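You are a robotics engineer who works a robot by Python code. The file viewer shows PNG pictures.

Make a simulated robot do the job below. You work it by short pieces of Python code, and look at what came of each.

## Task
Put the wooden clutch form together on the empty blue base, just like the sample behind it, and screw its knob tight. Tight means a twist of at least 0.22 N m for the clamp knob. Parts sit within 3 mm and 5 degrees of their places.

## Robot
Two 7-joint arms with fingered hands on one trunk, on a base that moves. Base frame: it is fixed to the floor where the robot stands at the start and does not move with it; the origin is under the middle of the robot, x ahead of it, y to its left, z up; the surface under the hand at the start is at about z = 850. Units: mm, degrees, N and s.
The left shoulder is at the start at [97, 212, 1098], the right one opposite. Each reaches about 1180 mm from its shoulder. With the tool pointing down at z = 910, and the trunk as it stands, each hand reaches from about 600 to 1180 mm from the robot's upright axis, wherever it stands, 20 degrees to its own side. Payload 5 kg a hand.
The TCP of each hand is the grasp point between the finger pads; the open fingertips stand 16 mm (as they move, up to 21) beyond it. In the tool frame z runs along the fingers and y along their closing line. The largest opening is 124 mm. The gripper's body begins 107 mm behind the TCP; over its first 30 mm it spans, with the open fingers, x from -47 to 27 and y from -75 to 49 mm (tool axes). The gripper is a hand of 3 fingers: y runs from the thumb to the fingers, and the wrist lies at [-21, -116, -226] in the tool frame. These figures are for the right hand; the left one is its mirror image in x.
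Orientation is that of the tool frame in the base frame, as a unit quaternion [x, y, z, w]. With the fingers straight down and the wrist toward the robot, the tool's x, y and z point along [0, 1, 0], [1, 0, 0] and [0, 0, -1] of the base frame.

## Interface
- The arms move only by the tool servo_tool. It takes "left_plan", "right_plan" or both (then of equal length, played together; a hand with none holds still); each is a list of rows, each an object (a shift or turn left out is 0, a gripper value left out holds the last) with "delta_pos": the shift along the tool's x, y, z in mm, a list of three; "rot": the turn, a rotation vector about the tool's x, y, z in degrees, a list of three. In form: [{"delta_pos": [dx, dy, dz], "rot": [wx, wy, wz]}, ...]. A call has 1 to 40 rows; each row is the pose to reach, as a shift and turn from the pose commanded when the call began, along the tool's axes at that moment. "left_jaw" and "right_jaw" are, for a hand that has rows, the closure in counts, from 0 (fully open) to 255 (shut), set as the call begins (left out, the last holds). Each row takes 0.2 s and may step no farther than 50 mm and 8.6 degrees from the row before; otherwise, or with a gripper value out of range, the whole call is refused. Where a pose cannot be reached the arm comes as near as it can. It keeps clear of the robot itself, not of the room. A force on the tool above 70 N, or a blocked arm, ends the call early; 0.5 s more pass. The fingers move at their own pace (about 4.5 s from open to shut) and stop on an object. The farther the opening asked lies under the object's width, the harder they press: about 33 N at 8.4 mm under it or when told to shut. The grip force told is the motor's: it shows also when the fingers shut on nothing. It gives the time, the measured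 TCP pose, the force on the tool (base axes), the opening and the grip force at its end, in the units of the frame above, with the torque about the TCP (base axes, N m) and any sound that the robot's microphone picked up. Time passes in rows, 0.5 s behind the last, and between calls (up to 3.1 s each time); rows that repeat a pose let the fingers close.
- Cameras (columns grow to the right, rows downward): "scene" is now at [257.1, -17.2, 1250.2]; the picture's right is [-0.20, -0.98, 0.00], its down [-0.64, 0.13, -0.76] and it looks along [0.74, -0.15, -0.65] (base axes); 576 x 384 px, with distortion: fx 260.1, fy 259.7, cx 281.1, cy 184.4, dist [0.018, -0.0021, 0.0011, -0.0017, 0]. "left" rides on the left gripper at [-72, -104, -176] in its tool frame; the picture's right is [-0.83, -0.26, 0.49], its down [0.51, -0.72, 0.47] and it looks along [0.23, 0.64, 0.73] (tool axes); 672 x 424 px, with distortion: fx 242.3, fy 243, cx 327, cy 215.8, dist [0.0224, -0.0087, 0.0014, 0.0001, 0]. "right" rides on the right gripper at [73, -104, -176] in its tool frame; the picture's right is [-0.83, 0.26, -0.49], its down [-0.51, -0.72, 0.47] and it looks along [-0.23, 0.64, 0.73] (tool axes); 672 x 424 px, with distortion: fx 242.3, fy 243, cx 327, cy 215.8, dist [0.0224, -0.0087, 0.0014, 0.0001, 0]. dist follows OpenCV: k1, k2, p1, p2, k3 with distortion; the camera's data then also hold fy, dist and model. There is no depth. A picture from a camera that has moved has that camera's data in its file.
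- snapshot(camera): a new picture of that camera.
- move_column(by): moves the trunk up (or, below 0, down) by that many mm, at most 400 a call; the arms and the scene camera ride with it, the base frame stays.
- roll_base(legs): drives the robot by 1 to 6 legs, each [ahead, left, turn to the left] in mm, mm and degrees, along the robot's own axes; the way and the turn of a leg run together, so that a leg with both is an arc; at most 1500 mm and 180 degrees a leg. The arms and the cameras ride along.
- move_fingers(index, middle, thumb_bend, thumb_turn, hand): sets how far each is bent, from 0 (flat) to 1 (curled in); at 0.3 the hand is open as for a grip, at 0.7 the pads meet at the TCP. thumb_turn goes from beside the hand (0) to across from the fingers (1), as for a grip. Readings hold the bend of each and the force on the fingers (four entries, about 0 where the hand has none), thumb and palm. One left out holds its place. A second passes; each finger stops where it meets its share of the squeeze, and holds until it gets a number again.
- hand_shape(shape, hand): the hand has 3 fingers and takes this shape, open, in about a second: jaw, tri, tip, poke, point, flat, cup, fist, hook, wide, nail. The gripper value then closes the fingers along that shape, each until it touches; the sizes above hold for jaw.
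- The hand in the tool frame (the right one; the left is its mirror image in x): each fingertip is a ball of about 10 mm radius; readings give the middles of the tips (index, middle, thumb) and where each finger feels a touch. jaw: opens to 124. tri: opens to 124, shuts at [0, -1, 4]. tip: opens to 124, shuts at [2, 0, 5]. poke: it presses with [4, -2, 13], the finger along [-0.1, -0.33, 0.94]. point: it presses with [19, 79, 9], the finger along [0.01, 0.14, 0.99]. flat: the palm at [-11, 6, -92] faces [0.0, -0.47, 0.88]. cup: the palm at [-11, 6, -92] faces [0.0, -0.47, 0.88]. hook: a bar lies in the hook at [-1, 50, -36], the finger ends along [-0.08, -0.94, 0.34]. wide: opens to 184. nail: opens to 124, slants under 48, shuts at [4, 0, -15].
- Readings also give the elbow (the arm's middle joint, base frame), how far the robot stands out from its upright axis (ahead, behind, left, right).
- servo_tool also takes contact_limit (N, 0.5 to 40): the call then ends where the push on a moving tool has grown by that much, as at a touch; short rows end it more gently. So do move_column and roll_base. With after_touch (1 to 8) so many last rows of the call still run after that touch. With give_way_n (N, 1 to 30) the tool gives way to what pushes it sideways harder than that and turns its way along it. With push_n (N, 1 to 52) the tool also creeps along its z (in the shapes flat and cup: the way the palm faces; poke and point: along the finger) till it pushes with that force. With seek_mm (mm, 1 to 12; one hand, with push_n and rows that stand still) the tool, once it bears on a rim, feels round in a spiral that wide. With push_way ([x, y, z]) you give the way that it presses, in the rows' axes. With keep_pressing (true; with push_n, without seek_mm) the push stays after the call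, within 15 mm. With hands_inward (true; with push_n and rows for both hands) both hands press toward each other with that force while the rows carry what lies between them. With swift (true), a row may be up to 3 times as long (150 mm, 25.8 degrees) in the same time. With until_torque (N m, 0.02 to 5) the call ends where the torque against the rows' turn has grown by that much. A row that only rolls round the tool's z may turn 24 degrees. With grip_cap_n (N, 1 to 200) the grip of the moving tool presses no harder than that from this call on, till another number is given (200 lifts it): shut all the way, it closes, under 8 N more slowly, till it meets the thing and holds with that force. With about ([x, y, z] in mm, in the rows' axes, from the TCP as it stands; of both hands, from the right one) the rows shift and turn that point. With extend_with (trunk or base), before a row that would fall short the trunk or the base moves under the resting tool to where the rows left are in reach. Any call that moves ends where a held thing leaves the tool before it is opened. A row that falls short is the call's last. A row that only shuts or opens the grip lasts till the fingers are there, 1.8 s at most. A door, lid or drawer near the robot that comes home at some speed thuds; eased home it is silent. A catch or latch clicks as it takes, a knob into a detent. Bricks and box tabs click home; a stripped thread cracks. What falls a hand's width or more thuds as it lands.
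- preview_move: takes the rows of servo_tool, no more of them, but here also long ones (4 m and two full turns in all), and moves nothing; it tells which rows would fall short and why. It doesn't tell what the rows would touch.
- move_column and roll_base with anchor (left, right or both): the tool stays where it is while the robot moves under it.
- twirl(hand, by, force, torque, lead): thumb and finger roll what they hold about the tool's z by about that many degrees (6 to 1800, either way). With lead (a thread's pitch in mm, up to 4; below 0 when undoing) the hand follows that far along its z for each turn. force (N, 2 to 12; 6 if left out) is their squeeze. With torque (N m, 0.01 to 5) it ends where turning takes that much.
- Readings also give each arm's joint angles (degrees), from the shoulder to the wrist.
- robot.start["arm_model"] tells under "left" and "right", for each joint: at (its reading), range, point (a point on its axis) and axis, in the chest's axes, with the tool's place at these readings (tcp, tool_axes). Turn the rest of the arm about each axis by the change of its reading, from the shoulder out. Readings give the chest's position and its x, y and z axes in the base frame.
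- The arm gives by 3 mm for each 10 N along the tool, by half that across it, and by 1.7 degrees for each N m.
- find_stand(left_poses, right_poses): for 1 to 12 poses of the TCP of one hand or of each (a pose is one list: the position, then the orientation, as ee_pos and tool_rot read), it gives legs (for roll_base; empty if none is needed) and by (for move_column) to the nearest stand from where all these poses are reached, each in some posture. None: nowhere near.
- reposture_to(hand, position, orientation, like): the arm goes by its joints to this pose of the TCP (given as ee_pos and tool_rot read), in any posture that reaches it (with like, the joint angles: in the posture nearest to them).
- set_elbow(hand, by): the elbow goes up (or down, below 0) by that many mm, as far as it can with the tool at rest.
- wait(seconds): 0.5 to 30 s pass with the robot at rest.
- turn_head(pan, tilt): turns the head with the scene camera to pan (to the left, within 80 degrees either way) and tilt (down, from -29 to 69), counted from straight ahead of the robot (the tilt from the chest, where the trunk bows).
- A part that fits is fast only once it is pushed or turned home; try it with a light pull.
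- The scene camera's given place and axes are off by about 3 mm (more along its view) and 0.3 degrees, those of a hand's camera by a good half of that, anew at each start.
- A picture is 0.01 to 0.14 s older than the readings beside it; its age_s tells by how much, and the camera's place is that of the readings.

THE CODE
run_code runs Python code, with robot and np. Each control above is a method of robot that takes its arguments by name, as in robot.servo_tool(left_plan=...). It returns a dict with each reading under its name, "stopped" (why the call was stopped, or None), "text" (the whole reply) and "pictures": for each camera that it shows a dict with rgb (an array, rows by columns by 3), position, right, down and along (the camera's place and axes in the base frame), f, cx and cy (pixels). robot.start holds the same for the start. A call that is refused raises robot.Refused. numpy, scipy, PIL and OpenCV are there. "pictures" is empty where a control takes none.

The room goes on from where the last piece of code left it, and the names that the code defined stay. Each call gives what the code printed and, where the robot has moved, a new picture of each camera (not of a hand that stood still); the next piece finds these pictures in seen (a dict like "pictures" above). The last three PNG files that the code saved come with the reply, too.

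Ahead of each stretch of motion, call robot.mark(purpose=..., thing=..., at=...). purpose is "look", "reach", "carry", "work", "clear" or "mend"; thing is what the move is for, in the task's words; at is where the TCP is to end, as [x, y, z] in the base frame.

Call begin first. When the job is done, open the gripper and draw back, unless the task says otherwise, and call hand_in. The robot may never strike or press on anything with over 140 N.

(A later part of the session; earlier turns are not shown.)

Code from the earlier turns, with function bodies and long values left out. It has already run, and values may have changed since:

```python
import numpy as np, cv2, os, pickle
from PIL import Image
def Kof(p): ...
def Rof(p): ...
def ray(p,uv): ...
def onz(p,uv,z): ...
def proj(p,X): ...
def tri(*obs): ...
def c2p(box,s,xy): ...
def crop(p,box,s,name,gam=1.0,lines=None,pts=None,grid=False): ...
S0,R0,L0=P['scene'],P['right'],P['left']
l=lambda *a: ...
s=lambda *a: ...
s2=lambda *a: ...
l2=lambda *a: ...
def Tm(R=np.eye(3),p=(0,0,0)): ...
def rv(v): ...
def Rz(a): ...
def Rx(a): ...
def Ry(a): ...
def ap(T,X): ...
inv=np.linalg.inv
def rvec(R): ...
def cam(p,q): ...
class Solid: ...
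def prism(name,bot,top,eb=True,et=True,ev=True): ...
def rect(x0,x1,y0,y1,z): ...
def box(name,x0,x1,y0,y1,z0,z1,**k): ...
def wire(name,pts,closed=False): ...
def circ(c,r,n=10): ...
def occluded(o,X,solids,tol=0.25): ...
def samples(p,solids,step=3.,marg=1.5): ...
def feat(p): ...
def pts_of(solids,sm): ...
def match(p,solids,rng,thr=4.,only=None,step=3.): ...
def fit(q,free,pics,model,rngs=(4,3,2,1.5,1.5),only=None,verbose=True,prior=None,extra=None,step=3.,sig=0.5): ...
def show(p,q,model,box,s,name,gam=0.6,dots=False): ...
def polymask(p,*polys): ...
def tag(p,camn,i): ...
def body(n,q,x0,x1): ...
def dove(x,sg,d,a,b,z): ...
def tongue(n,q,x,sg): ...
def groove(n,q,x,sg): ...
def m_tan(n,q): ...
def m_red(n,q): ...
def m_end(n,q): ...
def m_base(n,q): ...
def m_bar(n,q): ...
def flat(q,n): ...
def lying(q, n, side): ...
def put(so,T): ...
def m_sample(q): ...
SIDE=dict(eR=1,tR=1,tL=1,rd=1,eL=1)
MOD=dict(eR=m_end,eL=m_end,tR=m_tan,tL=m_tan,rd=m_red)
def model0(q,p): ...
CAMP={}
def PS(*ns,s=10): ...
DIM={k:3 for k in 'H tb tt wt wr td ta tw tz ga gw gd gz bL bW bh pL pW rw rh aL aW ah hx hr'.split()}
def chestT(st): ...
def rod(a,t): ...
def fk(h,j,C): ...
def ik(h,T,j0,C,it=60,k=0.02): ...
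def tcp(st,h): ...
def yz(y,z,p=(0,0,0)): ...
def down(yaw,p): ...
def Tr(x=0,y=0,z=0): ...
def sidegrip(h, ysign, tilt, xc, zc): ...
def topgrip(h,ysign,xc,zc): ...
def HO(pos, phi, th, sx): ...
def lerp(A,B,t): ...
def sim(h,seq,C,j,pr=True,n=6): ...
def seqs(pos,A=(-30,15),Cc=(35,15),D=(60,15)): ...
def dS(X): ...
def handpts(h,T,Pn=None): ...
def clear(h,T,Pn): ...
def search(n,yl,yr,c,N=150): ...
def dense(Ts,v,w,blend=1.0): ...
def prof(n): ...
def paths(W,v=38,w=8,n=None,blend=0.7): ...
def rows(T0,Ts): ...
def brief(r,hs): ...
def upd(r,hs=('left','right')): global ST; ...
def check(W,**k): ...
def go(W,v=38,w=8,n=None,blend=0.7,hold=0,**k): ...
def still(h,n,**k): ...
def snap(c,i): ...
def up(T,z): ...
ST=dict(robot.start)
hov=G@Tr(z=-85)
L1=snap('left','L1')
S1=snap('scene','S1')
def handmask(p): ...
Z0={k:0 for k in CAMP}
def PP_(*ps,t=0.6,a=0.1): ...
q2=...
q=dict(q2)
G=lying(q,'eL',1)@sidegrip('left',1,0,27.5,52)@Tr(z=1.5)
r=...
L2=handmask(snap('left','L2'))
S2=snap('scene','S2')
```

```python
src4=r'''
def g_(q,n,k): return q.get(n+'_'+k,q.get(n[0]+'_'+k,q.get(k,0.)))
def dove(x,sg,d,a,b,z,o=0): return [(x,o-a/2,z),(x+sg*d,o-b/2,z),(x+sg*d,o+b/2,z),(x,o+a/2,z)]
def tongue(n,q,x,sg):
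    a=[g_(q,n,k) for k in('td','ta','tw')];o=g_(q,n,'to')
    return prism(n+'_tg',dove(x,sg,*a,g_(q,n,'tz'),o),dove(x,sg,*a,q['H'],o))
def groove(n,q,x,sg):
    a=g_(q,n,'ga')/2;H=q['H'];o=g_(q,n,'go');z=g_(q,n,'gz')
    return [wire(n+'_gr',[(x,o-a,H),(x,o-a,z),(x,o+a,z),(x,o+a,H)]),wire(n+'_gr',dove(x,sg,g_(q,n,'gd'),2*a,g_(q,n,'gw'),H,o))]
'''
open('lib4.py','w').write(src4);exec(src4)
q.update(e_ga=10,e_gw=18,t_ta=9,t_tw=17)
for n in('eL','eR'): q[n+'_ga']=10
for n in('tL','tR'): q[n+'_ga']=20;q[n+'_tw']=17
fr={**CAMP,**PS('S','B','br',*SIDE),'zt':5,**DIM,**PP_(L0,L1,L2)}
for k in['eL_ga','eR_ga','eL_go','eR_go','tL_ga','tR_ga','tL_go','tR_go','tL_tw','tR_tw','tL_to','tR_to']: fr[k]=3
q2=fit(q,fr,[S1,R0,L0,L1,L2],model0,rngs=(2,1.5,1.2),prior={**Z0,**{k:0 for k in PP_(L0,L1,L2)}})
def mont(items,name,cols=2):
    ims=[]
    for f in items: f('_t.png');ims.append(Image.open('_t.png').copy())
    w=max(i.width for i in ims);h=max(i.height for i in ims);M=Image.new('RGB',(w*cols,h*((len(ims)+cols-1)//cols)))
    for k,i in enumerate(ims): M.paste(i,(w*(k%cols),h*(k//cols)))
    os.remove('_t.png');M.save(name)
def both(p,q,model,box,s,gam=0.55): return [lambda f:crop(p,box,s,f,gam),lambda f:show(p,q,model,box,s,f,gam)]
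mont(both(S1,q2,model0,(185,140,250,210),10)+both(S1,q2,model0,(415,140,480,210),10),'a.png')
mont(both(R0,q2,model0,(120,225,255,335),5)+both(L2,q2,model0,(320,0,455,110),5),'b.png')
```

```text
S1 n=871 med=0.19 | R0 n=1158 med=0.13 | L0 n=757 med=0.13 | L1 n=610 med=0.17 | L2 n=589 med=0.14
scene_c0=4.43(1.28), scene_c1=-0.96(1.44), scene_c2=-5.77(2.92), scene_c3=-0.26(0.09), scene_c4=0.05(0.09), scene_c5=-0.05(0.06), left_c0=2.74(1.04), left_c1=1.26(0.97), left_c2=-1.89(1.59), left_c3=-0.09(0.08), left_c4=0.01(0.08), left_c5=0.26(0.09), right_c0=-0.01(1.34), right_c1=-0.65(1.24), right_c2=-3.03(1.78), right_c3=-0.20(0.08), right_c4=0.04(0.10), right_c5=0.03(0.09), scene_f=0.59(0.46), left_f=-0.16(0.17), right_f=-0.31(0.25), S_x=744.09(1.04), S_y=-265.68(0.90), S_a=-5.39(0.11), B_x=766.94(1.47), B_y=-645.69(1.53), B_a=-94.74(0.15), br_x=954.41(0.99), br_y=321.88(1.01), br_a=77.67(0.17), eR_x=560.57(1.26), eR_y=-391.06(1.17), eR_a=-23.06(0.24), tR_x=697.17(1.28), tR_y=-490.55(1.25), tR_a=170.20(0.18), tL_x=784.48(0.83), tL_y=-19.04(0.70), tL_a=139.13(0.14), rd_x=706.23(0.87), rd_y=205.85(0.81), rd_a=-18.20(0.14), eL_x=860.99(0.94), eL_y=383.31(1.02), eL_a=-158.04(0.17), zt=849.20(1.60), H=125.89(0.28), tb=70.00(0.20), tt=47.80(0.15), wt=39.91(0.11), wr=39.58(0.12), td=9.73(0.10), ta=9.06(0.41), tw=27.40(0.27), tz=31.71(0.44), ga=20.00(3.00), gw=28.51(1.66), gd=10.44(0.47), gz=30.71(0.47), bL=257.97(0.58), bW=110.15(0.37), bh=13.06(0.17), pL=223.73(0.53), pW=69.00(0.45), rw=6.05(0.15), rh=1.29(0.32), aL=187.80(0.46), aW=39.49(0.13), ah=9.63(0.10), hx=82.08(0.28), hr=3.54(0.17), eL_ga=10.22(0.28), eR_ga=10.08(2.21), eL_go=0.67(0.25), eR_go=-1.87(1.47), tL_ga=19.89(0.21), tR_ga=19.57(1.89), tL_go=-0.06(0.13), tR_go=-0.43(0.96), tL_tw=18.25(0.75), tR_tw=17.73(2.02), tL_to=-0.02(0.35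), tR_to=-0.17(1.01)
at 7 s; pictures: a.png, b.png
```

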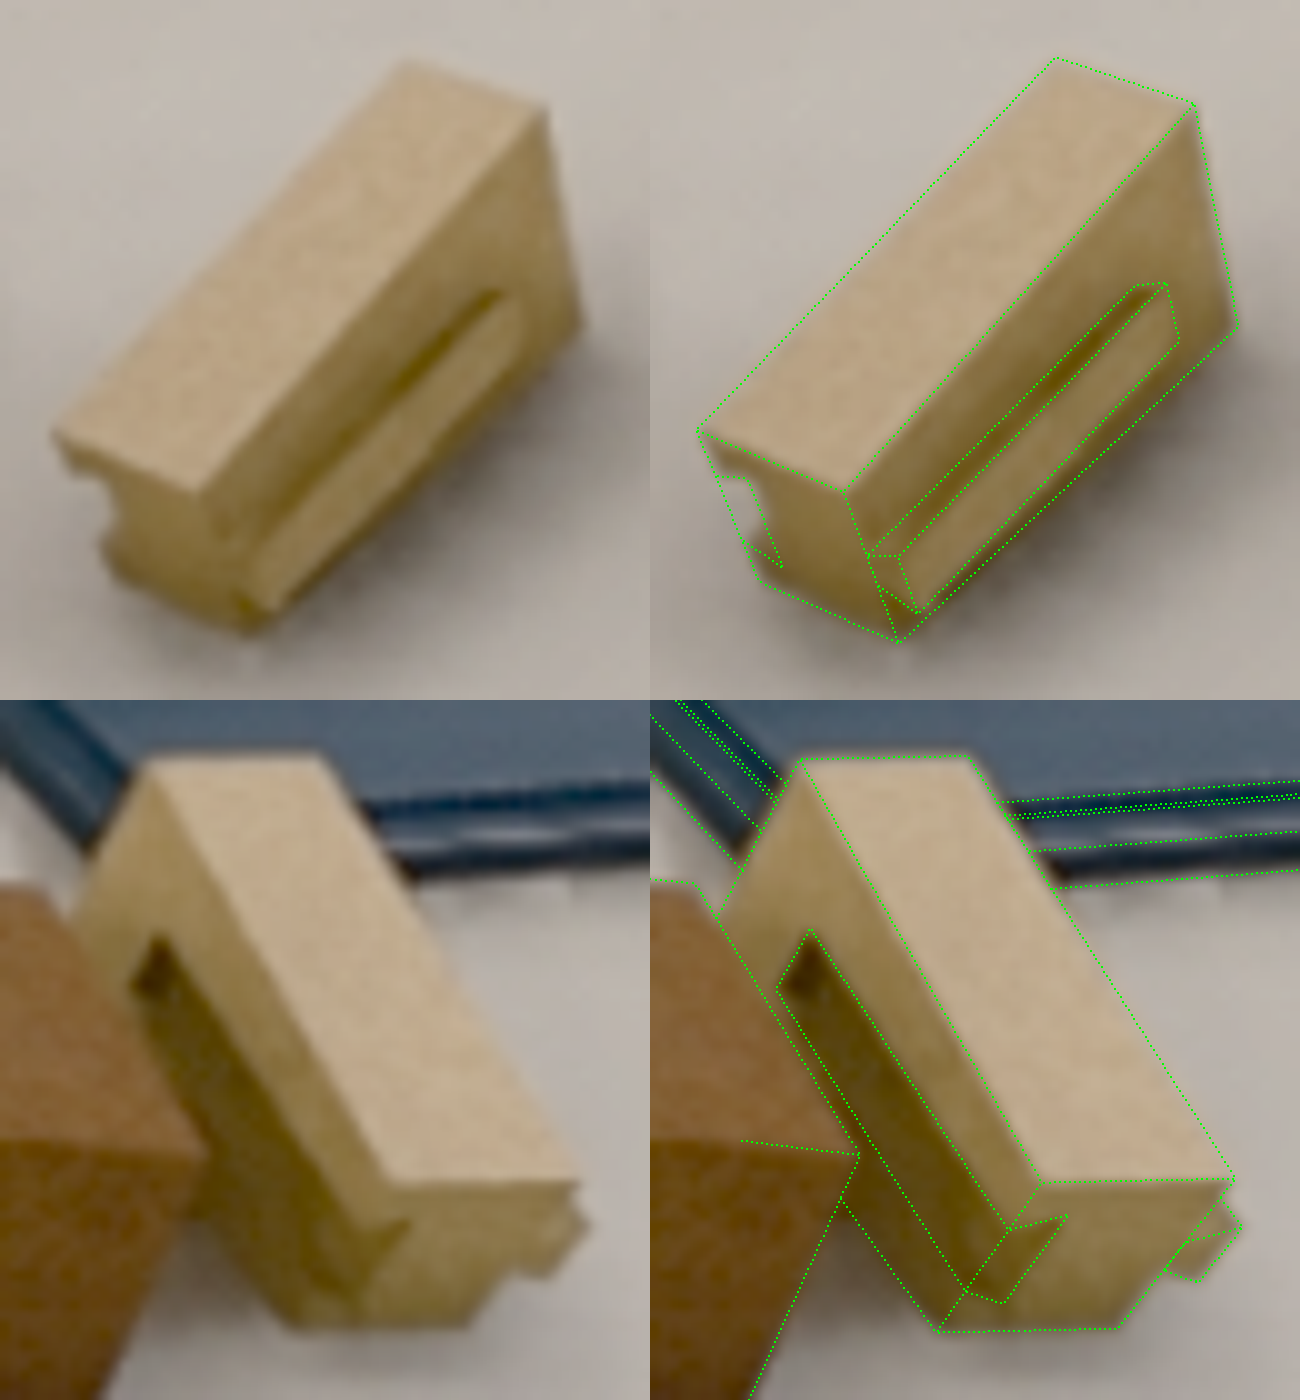

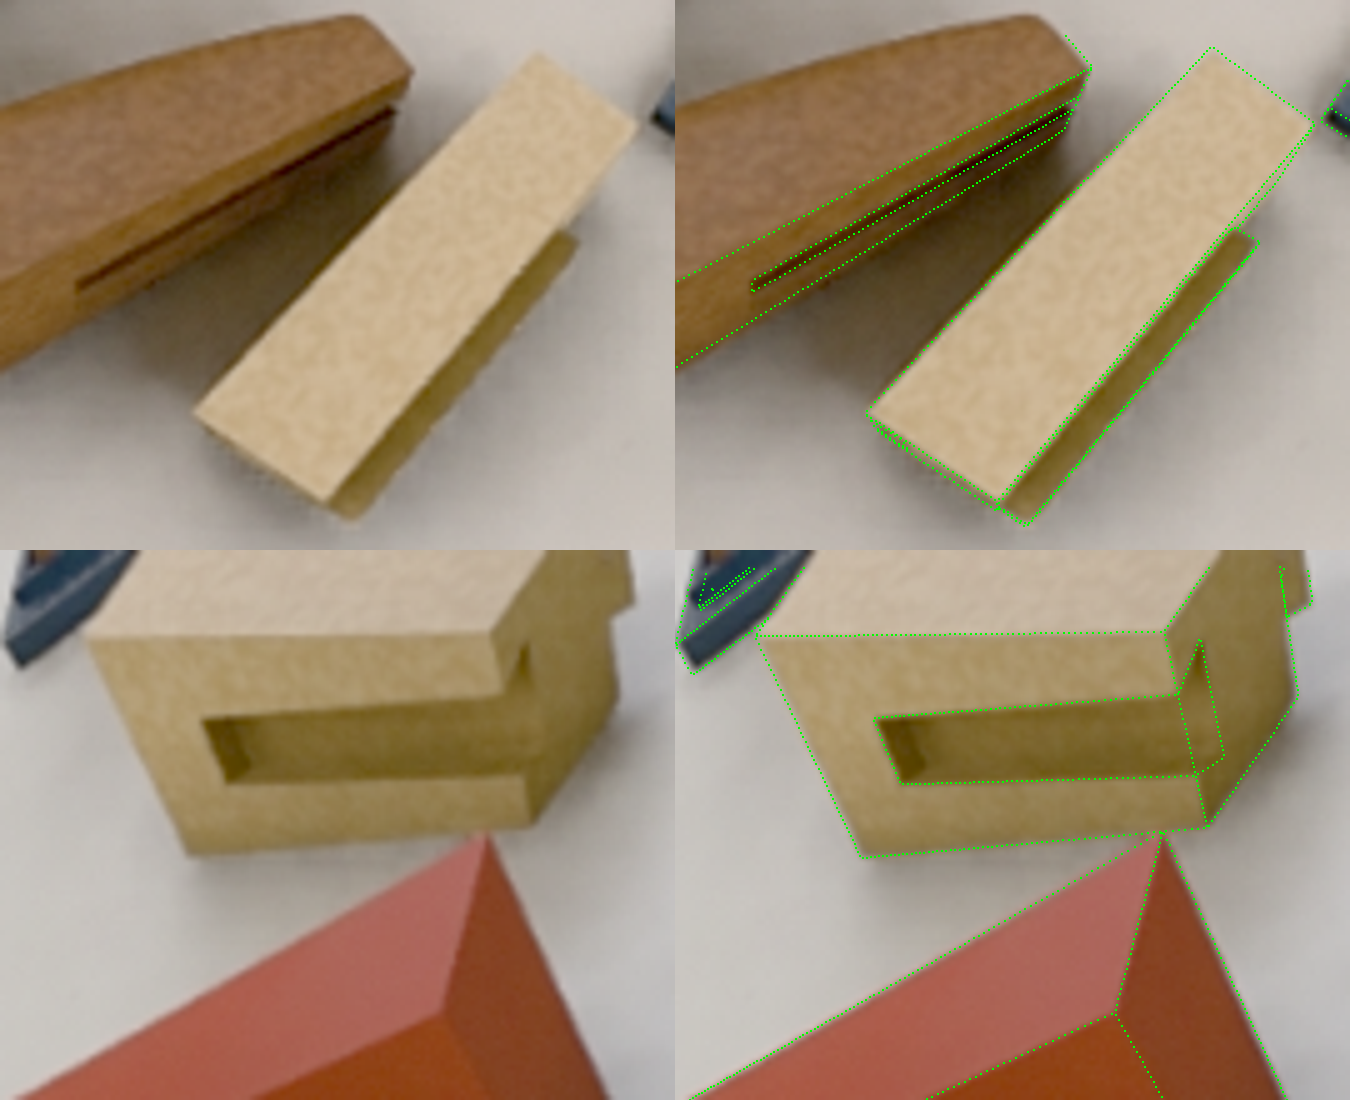

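```python
src5=r'''
NZ,NA=9,8
def wend(q,Z): return np.polyval(np.polyfit([0,1/3,2/3,1],[q['w0'],q['w1'],q['w2'],q['w3']],3),np.array(Z)/q['H'])
class Smooth(Solid):
    def tf(s,T): return Smooth(s.name,ap(T,s.V),s.E)
    def sil(s,o):
        V=s.V.reshape(NZ,-1,3);m=V.shape[1]
        N=np.cross(V[1:,1:]-V[:-1,:-1],V[1:,:-1]-V[:-1,1:]);F=((o-V[:-1,:-1])*N).sum(2)>0;E=[]
        for i in range(NZ-1):
            for j in range(m-1):
                if j and F[i,j]!=F[i,j-1]: E.append((i*m+j,(i+1)*m+j))
                if i and F[i,j]!=F[i-1,j]: E.append((i*m+j,i*m+j+1))
        t=(NZ-1)*m
        for j in range(m): E+=[(j,(j+1)%m),(t+j,t+(j+1)%m)]
        s.E=E+[(0,t),(m-1,t+m-1)]
def m_end(n,q,gr=True):
    Z=np.linspace(0,q['H'],NZ);w=wend(q,Z)[:,None];f=(Z/q['H'])[:,None];t=(q['tb']*(1-f)+q['tt']*f)/2;r=q['r0']*(1-f)+q['r1']*f
    a=np.linspace(0,np.pi/2,NA)[None];X=np.c_[0*w,w-r+r*np.sin(a)];Y=np.c_[-t,-t+r-r*np.cos(a)]
    X=np.c_[X,X[:,::-1]];Y=np.c_[Y,-Y[:,::-1]]
    return [Smooth(n,np.stack([X,Y,Z[:,None]+0*X],2).reshape(-1,3),[])]+(groove(n,q,0,1) if gr else [])
if '_samples' not in globals(): _samples=samples
def samples(p,solids,step=3.,marg=1.5):
    for s in solids:
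        if hasattr(s,'sil'): s.sil(np.array(p['position']))
    return _samples(p,solids,step,marg)
def m_sample(q):
    T=flat(q,'S');o=put(m_base('Sbase',q),T);T2=T@Tm(p=(0,0,q['bh']));a=q['wr']/2+q['gap']/2;b=a+q['wt']+q['gap']
    o+=put([body('Sred',q,-a,a),body('Stan',q,a,b),body('Stan',q,-b,-a)],T2)
    e=m_end('Send',q,False)
    for an in(0,180): o+=put(e,T2@Tm(Rz(an))@Tr(b))
    o+=put([prism('Sknob!',circ((0,0,10),14),circ((0,0,42),30),False,False,False)],T2@Tr(z=q['H']))
    return o+put(m_bar('Sbar',q),T2@Tm(p=(0,0,q['H'])))
'''
open('lib5.py','w').write(src5);exec(src5);MOD.update(eR=m_end,eL=m_end)
q=dict(q2)
for k in['eL_ga','eR_ga','eL_go','eR_go','tL_ga','tR_ga','tL_go','tR_go','tL_tw','tR_tw','tL_to','tR_to']: q.pop(k)
q.update(w0=47,w1=49,w2=45,w3=33,r0=16,r1=14,t_tw=18,t_ta=8.5,ta=18,e_gw=20,gw=30,rh=4,pW=73)
fr={**CAMP,**PS('S','B','br',*SIDE),'zt':5,**{k:3 for k in 'H tb tt wt wr gap w0 w1 w2 w3 r0 r1'.split()},**PP_(L0,L1,L2)}
ZP={**Z0,**{k:0 for k in PP_(L0,L1,L2)}}
q2=fit(q,fr,[S1,R0,L0,L1,L2],model0,rngs=(3,2,1.5),prior=ZP)
mont(both(R0,q2,model0,(0,100,210,320),3.5)+both(L2,q2,model0,(260,130,470,350),3.5),'a.png')
print(wend(q2,[0,20,40,60,80,90,100,126]))
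```

```text
S1 n=1077 med=0.22 | R0 n=1388 med=0.20 | L0 n=905 med=0.14 | L1 n=723 med=0.17 | L2 n=616 med=0.14
scene_c0=3.44(1.24), scene_c1=-2.03(1.38), scene_c2=-4.20(2.67), scene_c3=-0.31(0.08), scene_c4=0.14(0.08), scene_c5=-0.08(0.06), left_c0=2.82(1.04), left_c1=0.84(0.88), left_c2=-1.72(1.47), left_c3=-0.10(0.08), left_c4=-0.01(0.08), left_c5=0.19(0.09), right_c0=-0.51(1.08), right_c1=-1.21(1.00), right_c2=-1.87(1.71), right_c3=-0.18(0.07), right_c4=0.21(0.08), right_c5=0.04(0.09), scene_f=0.49(0.41), left_f=0.08(0.16), right_f=-0.61(0.21), S_x=745.36(1.03), S_y=-265.90(0.71), S_a=-5.29(0.11), B_x=767.93(1.46), B_y=-646.14(0.78), B_a=-94.76(0.16), br_x=954.24(0.93), br_y=321.14(0.86), br_a=77.77(0.17), eR_x=561.66(1.17), eR_y=-392.03(0.86), eR_a=-23.02(0.20), tR_x=698.12(1.25), tR_y=-490.81(0.80), tR_a=170.18(0.18), tL_x=785.21(0.83), tL_y=-19.07(0.68), tL_a=139.24(0.13), rd_x=706.63(0.83), rd_y=205.21(0.74), rd_a=-18.06(0.14), eL_x=860.96(0.92), eL_y=382.49(0.80), eL_a=-157.90(0.15), zt=849.16(1.55), H=125.67(0.18), tb=69.98(0.13), tt=47.85(0.11), wt=39.76(0.11), wr=39.39(0.13), gap=0.53(0.11), w0=49.62(0.38), w1=47.01(0.32), w2=41.71(0.31), w3=31.47(0.44), r0=14.75(0.93), r1=15.20(0.88)
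[49.62 48.57 47.17 45.18 42.36 40.56 38.46 31.36]
at 7 s; pictures: a.png
```

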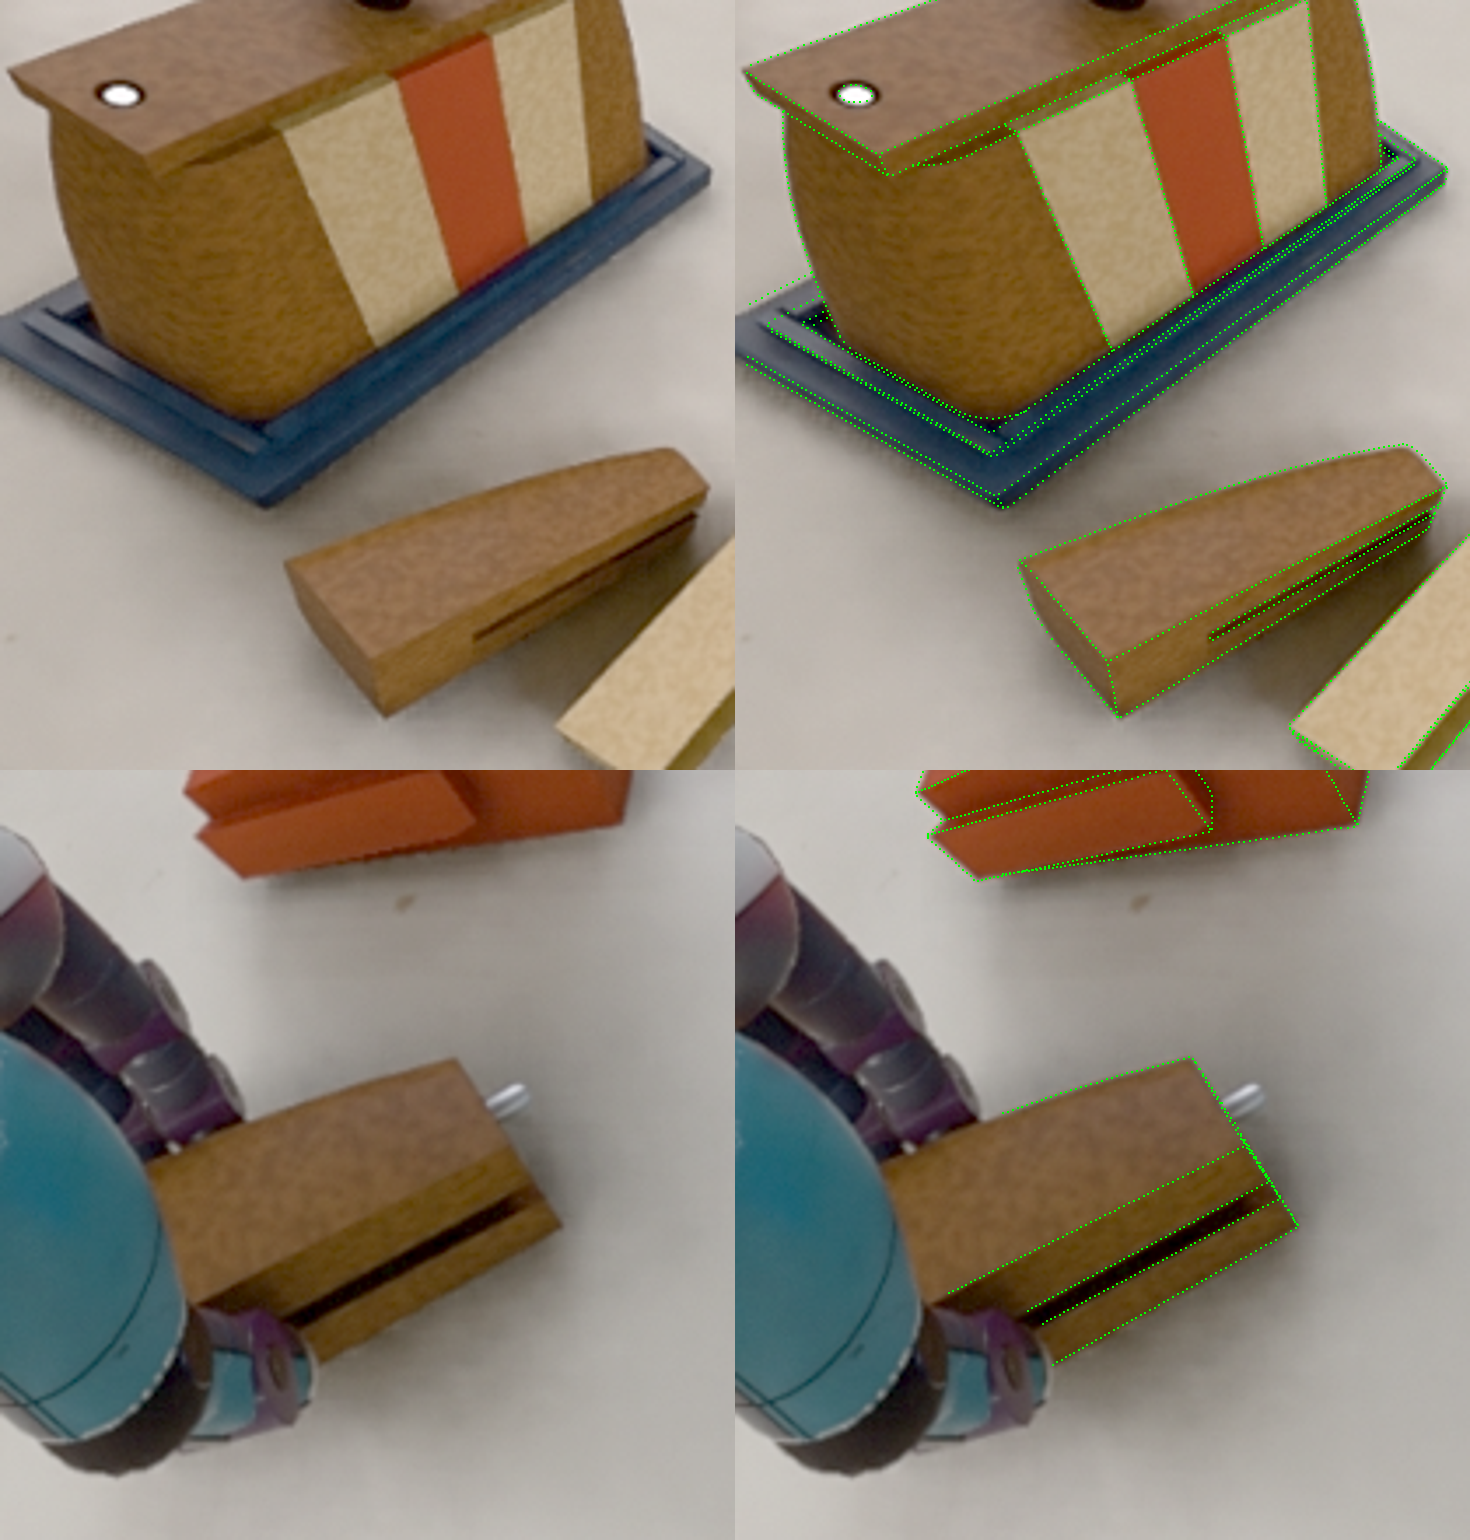

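```python
q=dict(q2)
HL=inv(tcp(ST,'left'))@lying(q,'eL',1)
Hh=Tm(Rz(-45)@Rx(27),(725,-115,1000))
TLh=Hh@inv(HL); GR=topgrip('right',1,16,92); TRp=Hh@GR@Tr(z=-75)
print(ap(GR,[[8,36,5],[-16,36,5],[0,-36,4]]))
W={'left':[up(tcp(ST,'left'),110),TLh],'right':[up(lerp(tcp(ST,'right'),TRp,0.7),25),TRp]}
check(W)
def gap(W,H,giver='left',**k):
    PP=paths(W,**k);o=[]
    oth='right' if giver=='left' else 'left'
    for a,b in zip(PP[giver],PP[oth]):
        X=ap(inv(a@H)@b,[[8,45,5],[-16,45,5],[0,-45,4]]);o.append(np.linalg.norm(np.maximum(np.abs(X-[10,0,72])-[40,35,72],0),axis=1).min()-10)
    print('gap',np.round(o))
gap(W,HL)
```

```text
[[  5.  36.  93.]
 [ 29.  36.  93.]
 [ 13. -36.  94.]]
rows 18 every row is in reach
left fingertips at the last pose, as now bent (base frame): [[741.0, -170.0, 1055.0], [750.0, -163.0, 1034.0], [704.0, -126.0, 1048.0]]
right fingertips at the last pose, as now bent (base frame): [[719.0, -127.0, 1182.0], [738.0, -144.0, 1181.0], [634.0, -224.0, 1119.0]]
  left err 0.0 margin 29 sample 30 table 36 [103.  23. -51.  88. 110. -64.  30.] [521. 374. 946.]
  right err 0.0 margin 22 sample 117 table 213 [  8. 114.  45. 122. 113. -27.   3.] [ 221. -637. 1280.]
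gap [846. 821. 788. 739. 677. 616. 556. 495. 434. 373. 313. 254. 196. 139.  87.  45.  24.  16.]
at 7 s; pictures: scene
```

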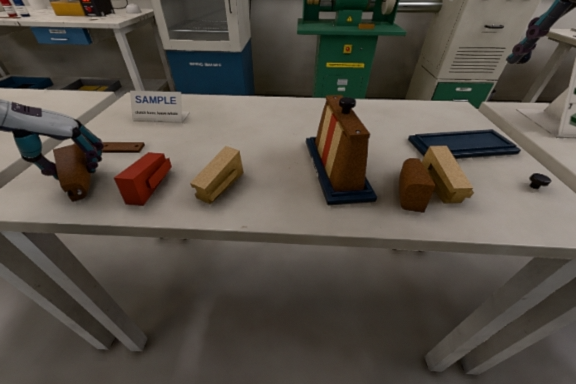

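```python
Hh=Tm(Rz(-45)@Rx(22),(725,-115,1000))
TLh=Hh@inv(HL); TRp=Hh@GR@Tr(z=-75)
W={'left':[up(tcp(ST,'left'),110),TLh],'right':[up(lerp(tcp(ST,'right'),TRp,0.7),25),TRp]}
robot.mark(purpose='carry',thing='left brown end block',at=TLh[:3,3].round().tolist())
r=go(W,right_jaw=95)
L3=handmask(snap('left','L3'));R3=handmask(snap('right','R3'));S3=snap('scene','S3')
def D6(q,n): return Tm(rv([q.get(n+'_r%d'%i,0) for i in range(3)]),[q.get(n+'_t%d'%i,0) for i in range(3)])
def F6(n,t=5,a=5): return {**{n+'_t%d'%i:t for i in range(3)},**{n+'_r%d'%i:a for i in range(3)}}
CZ=Tr(z=63);CZi=Tr(z=-63)
POSE={}
def pose(q,k): return POSE[k]@CZ@D6(q,k)@CZi
MOD['br']=m_bar
def model(q,p):
    o=m_sample(q)+put(m_base('B',q),flat(q,'B'));W=p.get('where',{})
    for n in MOD:
        k=W.get(n)
        if k=='gone': continue
        T=(flat(q,'br') if n=='br' else lying(q,n,1)) if k is None else (p[k[0]]@pose(q,k[1]) if isinstance(k,tuple) else pose(q,k))
        o+=put(MOD[n](n,q),T)
    return o
POSE['h3']=tcp(ST,'left')@HL
for p in(L3,R3,S3): p['where']={'eL':'h3'}
show(L3,q,model,(200,0,672,424),3,'a.png');show(R3,q,model,(0,0,480,424),3,'b.png');show(S3,q,model,(170,0,400,200),5,'c.png')
```

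```text
t=11.3 stopped=None ["left joints allow a turn about the tool's z of: [110.0, -130.0]", "right joints allow a turn about the tool's z of: [160.0, -180.0]"]
  left ee_pos=[731.8, -144.2, 1050.3] tool_rot=[0.768, 0.316, -0.516, 0.21] wrist_force=[0.5, -0.2, -1.7] wrist_torque=[0.01, 0.01, 0.01] grip_width=33.3 gripper_force=33.2 bend=[0.61, 0.59, 0.57, 1.0] finger forces=[20.3, 10.5, 0.1, 0.0, 31.3, 0.0] fingertips=[[-7.3, 24.1, 4.7], [16.4, 26.8, 5.5], [0.0, -32.0, 4.1]] touch=[[-7.9, 18.3, 4.1], [17.5, 20.8, 4.9], [0.0, -26.7, 3.3]] joint angles=[101.4, 23.2, -49.8, 86.9, 114.3, -63.4, 29.4] elbow=[517.4, 374.0, 933.5]
  right ee_pos=[691.0, -166.9, 1159.4] tool_rot=[0.376, 0.907, 0.174, 0.074] wrist_force=[-0.7, -0.7, 0.0] wrist_torque=[-0.02, 0.0, -0.01] grip_width=77.9 gripper_force=0.1 bend=[0.45, 0.45, 0.45, 0.99] finger forces=[0.1, 0.0, 0.1, 0.0, 0.1, 0.0] fingertips=[[7.5, 48.2, 4.4], [-14.8, 48.3, 5.1], [-0.4, -50.1, 3.9]] joint angles=[8.7, 120.2, 44.1, 118.1, 118.0, -29.8, 1.7] elbow=[240.5, -615.4, 1321.8]
at 11 s; pictures: scene, right, left, a.png, b.png, c.png
```

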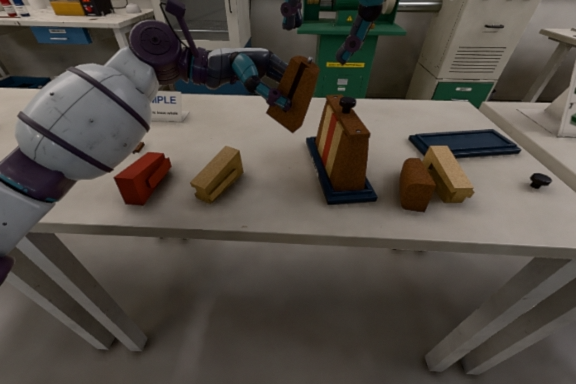

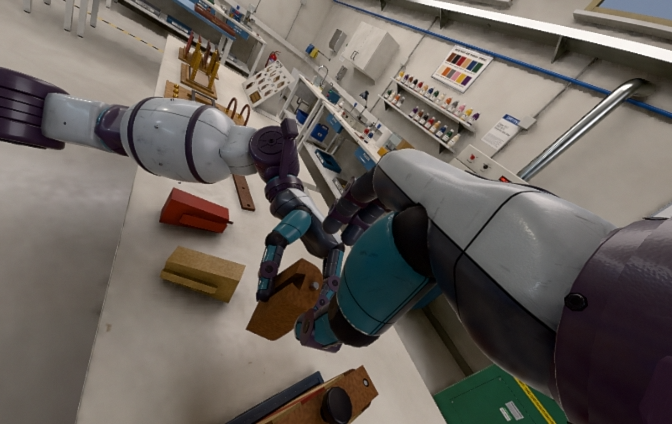

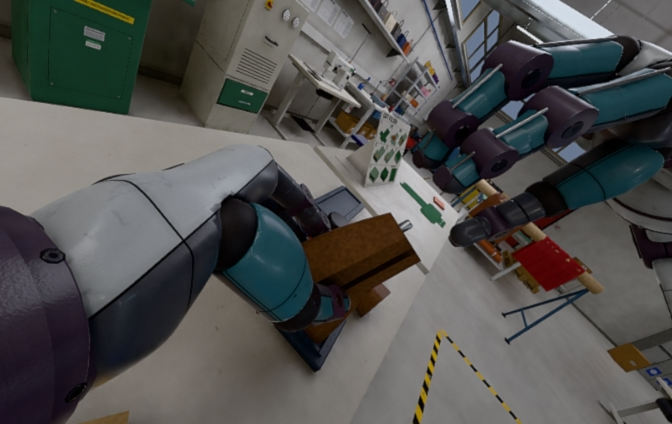

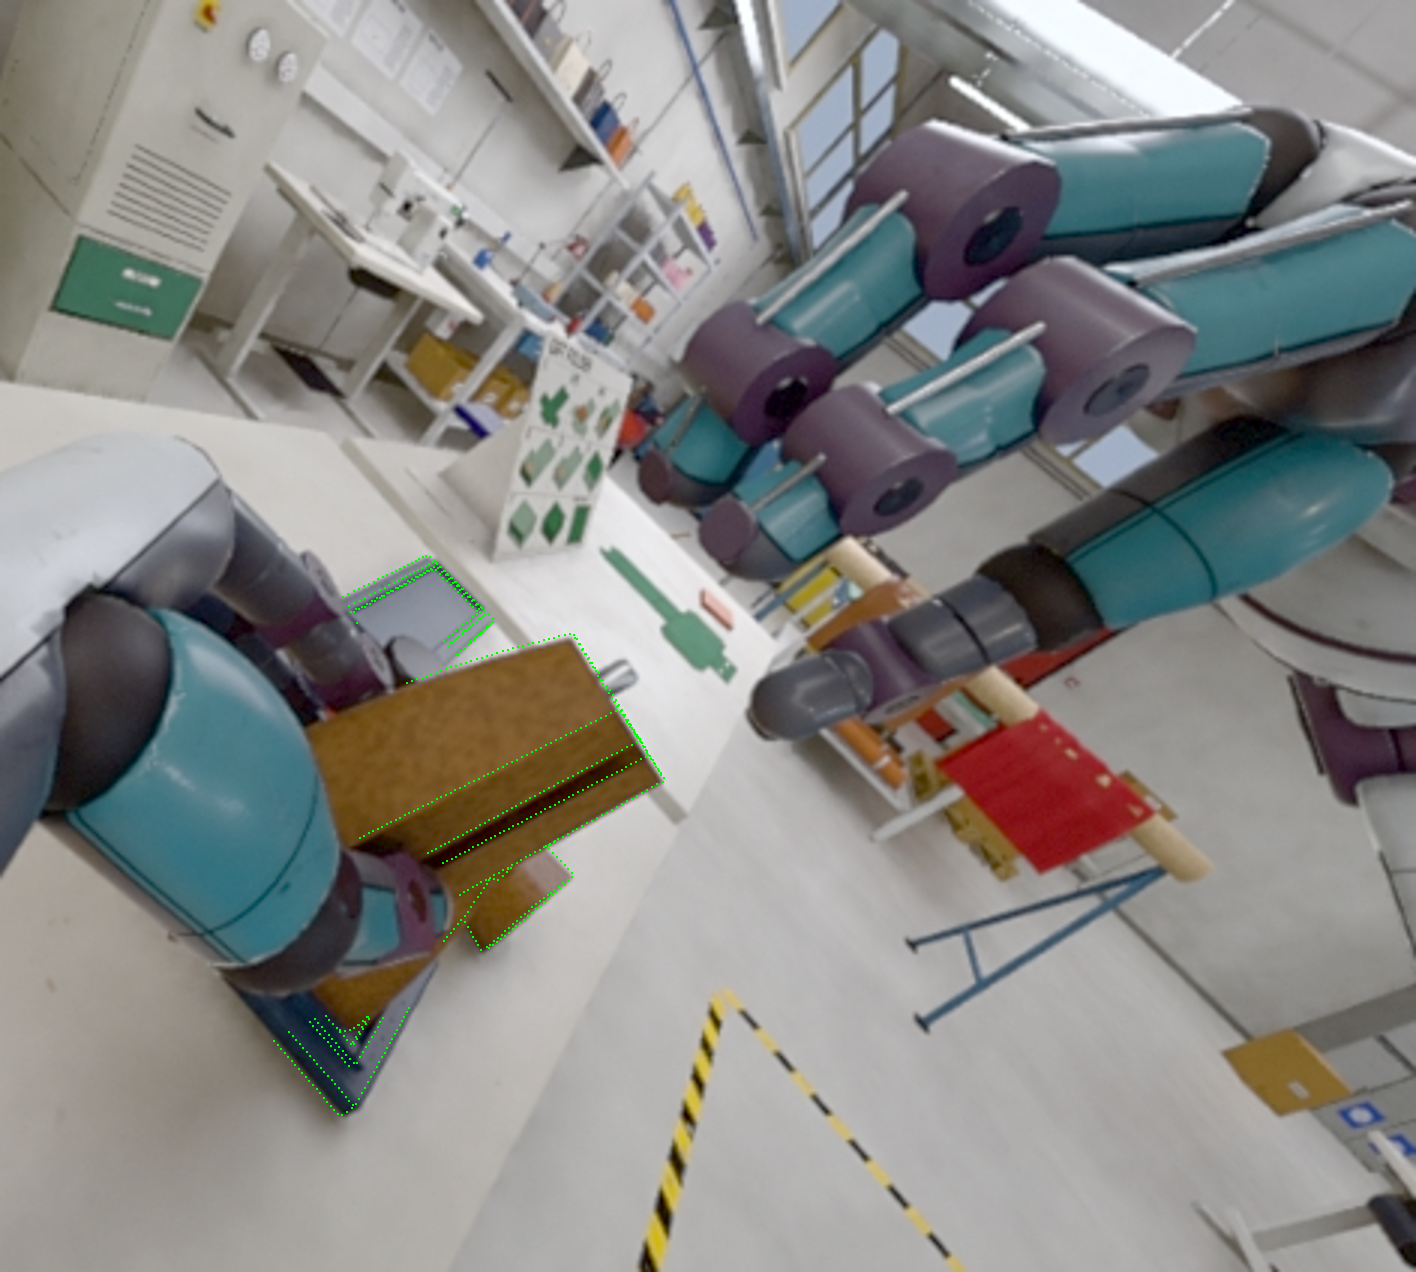

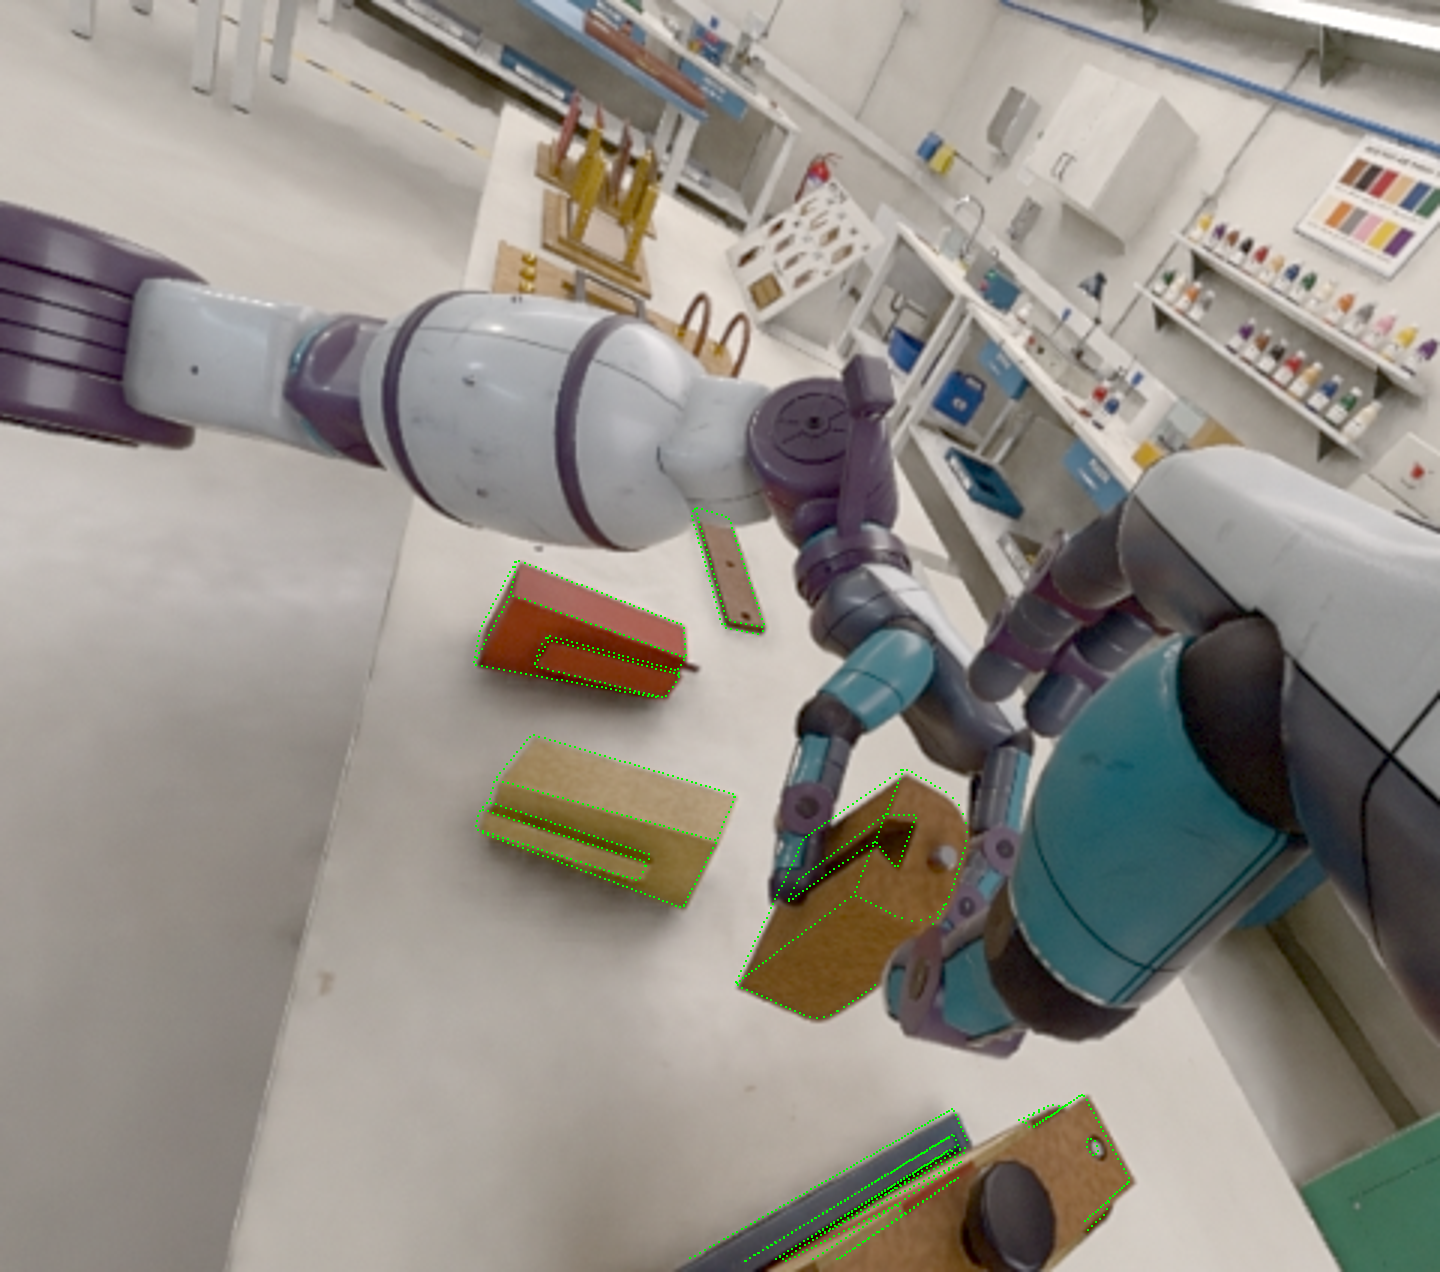

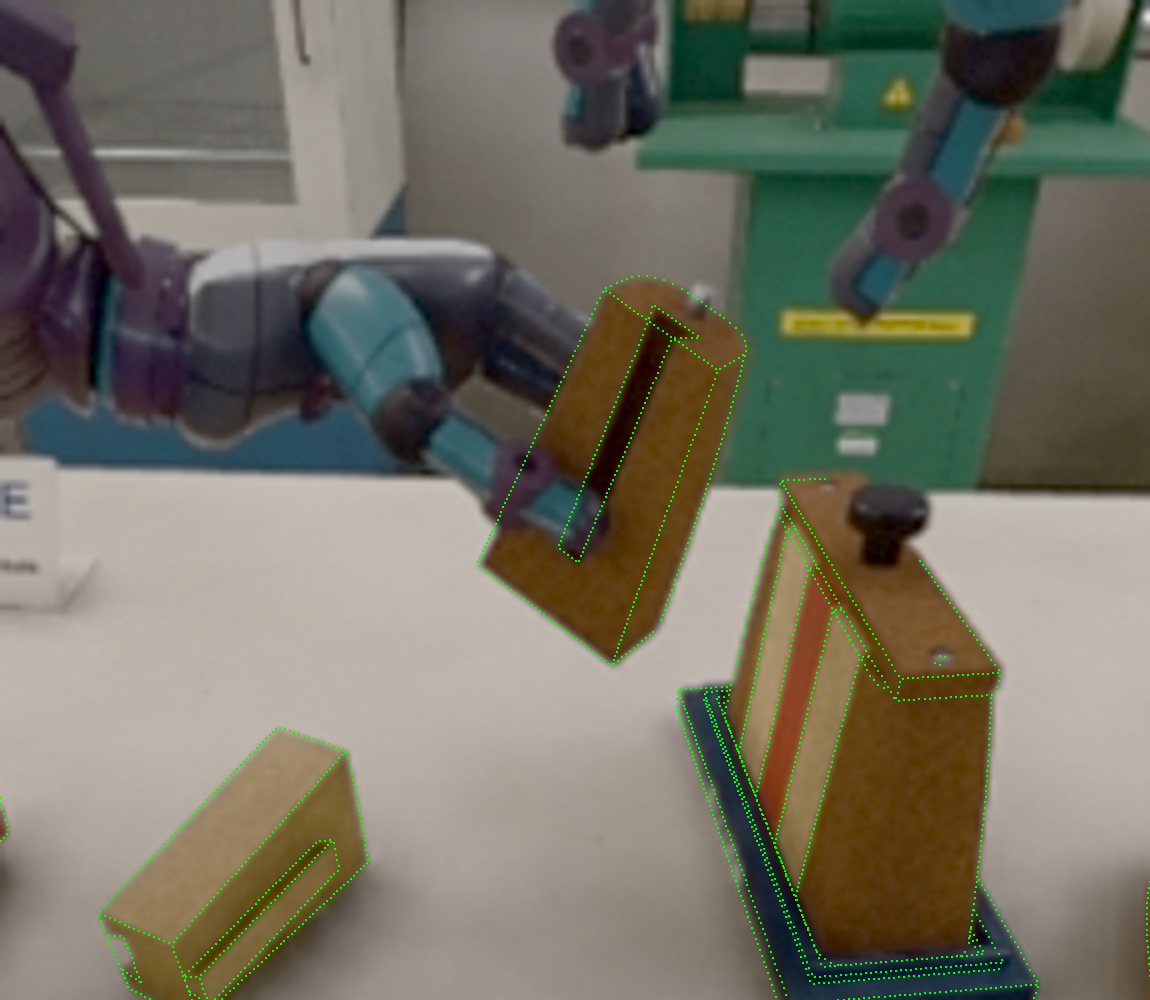

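```python
def capsules(h,s):
    T=tcp(s,h);m=1 if h=='right' else -1;tips=np.array(s[h+'_fingertips']);L=[]
    for t in tips[:2]:
        mid=np.array([t[0]*1.2,t[1]*0.6+33,-35]);L+=[(t,mid,12),(mid,[t[0]*1.3,45,-85],14),([t[0]*1.3,40,-85],[-5*m,-35,-140],24)]
    t=tips[2];mid=np.array([0,t[1]*0.7-27,-22]);L+=[(t,mid,12),(mid,[3*m,-52,-60],14),([3*m,-52,-60],[10*m,-25,-100],20),([-10*m,-35,-135],[-21*m,-116,-226],40),([73*m,-104,-176],[73*m,-105,-177],22)]
    o=[(ap(T,a),ap(T,b),r) for a,b,r in L]
    Pn=fk(h,s[h+'_joint angles'],chestT(s))[1]
    return o+[(Pn[3],Pn[5],55),(Pn[4]*.6+Pn[5]*.4,Pn[4]*.4+Pn[5]*.6,80)]
def fullmask(p):
    if p['cam']!='scene': handmask(p);m=p['mask'].astype(np.uint8)
    else: m=np.zeros(p['rgb'].shape[:2],np.uint8)
    pc=cam(p,q)
    for h in('left','right'):
        if h==p['cam']: continue
        for a,b,r in capsules(h,p['st']):
            for t in np.linspace(0,1,12):
                X=a*(1-t)+b*t;c=(X-pc['position'])@Rof(pc)
                if c[2]>20 and np.hypot(c[0],c[1])/c[2]<2: cv2.circle(m,tuple(np.round(proj(pc,X)).astype(int).tolist()),int(pc['f']*r/c[2]*(np.linalg.norm(c)/c[2])**.5+1),1,-1)
    p['mask']=m>0;return p
for p in(L3,R3,S3): fullmask(p)
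ALL=[S1,R0,L0,L1,L2,L3,R3,S3]
def zp(ps): return {**Z0,**{k:0 for k in PP_(*ps)}}
fr={**CAMP,**PS('S','B','br',*SIDE),'zt':5,**F6('h3'),**PP_(*ALL)}
for n in('scene','left','right'): fr[n+'_f']=CAMP[n+'_f']=0.3
q2=fit(q,fr,ALL,model,rngs=(2.5,1.5),prior=zp(ALL),verbose=2,only=['Sred','Stan','Sbar','Send','eL','eR','tL','tR','rd','br','B'])
print(inv(tcp(ST,'right'))@pose(q2,'h3')@GR)
Image.fromarray(np.hstack([(p['rgb']*(1-0.5*p['mask'][...,None])).astype(np.uint8)[:384] for p in(R3,S3)])).save('a.png')
```

```text
S1 n=932 med=0.19 | R0 n=1050 med=0.15 | L0 n=623 med=0.10 | L1 n=588 med=0.15 | L2 n=579 med=0.13 | L3 n=300 med=0.16 | R3 n=557 med=0.19 | S3 n=855 med=0.21
scene_c0=3.88(0.90), scene_c1=-2.07(1.00), scene_c2=-2.73(1.43), scene_c3=-0.36(0.09), scene_c4=0.08(0.09), scene_c5=-0.07(0.08), left_c0=3.14(0.56), left_c1=1.52(0.69), left_c2=-1.43(0.84), left_c3=-0.03(0.06), left_c4=-0.01(0.07), left_c5=0.19(0.07), right_c0=-0.56(0.89), right_c1=-0.67(0.76), right_c2=-2.84(0.81), right_c3=-0.12(0.08), right_c4=0.06(0.09), right_c5=0.15(0.08), scene_f=0.14(0.22), left_f=-0.14(0.14), right_f=-0.34(0.14), S_x=744.60(0.65), S_y=-265.74(0.58), S_a=-5.34(0.08), B_x=767.08(0.90), B_y=-645.81(0.66), B_a=-94.78(0.13), br_x=953.93(0.76), br_y=322.43(0.73), br_a=77.86(0.15), eR_x=560.84(0.72), eR_y=-391.64(0.63), eR_a=-23.07(0.16), tR_x=697.26(0.80), tR_y=-490.41(0.64), tR_a=170.17(0.15), tL_x=784.54(0.58), tL_y=-19.12(0.58), tL_a=139.17(0.10), rd_x=706.26(0.62), rd_y=205.74(0.60), rd_a=-18.16(0.11), eL_x=860.59(0.73), eL_y=383.10(0.66), eL_a=-157.86(0.12), zt=849.08(0.76), h3_t0=-0.19(0.64), h3_t1=-1.55(0.61), h3_t2=-0.38(0.66), h3_r0=0.16(0.13), h3_r1=0.35(0.11), h3_r2=0.18(0.17), S1_p0=0.06(0.50), S1_p1=0.08(0.52), S1_p2=-0.09(0.45), S1_p3=-0.01(0.07), S1_p4=0.01(0.07), S1_p5=-0.00(0.07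), R0_p0=-0.20(0.49), R0_p1=0.15(0.53), R0_p2=0.14(0.51), R0_p3=-0.05(0.08), R0_p4=0.08(0.07), R0_p5=-0.07(0.08), L0_p0=0.56(0.51), L0_p1=0.14(0.47), L0_p2=0.47(0.46), L0_p3=-0.03(0.06), L0_p4=0.00(0.07), L0_p5=0.15(0.06), L1_p0=-0.03(0.45), L1_p1=0.43(0.42), L1_p2=-1.14(0.37), L1_p3=-0.00(0.06), L1_p4=-0.09(0.07), L1_p5=-0.13(0.06), L2_p0=-0.11(0.43), L2_p1=0.03(0.40), L2_p2=0.26(0.36), L2_p3=0.02(0.06), L2_p4=0.02(0.07), L2_p5=0.01(0.06), L3_p0=-0.08(0.55), L3_p1=-0.44(0.44), L3_p2=0.37(0.49), L3_p3=0.00(0.08), L3_p4=0.07(0.07), L3_p5=0.02(0.08), R3_p0=0.14(0.49), R3_p1=-0.23(0.52), R3_p2=-0.23(0.51), R3_p3=0.02(0.08), R3_p4=-0.07(0.07), R3_p5=0.11(0.08), S3_p0=0.09(0.50), S3_p1=-0.16(0.52), S3_p2=0.07(0.45), S3_p3=-0.03(0.08), S3_p4=0.00(0.07), S3_p5=-0.00(0.07)
[[ 1.   -0.    0.01  1.  ]
 [ 0.    1.    0.   -3.72]
 [-0.01 -0.    1.   72.36]
 [ 0.    0.    0.    1.  ]]
at 11 s; pictures: a.png
```

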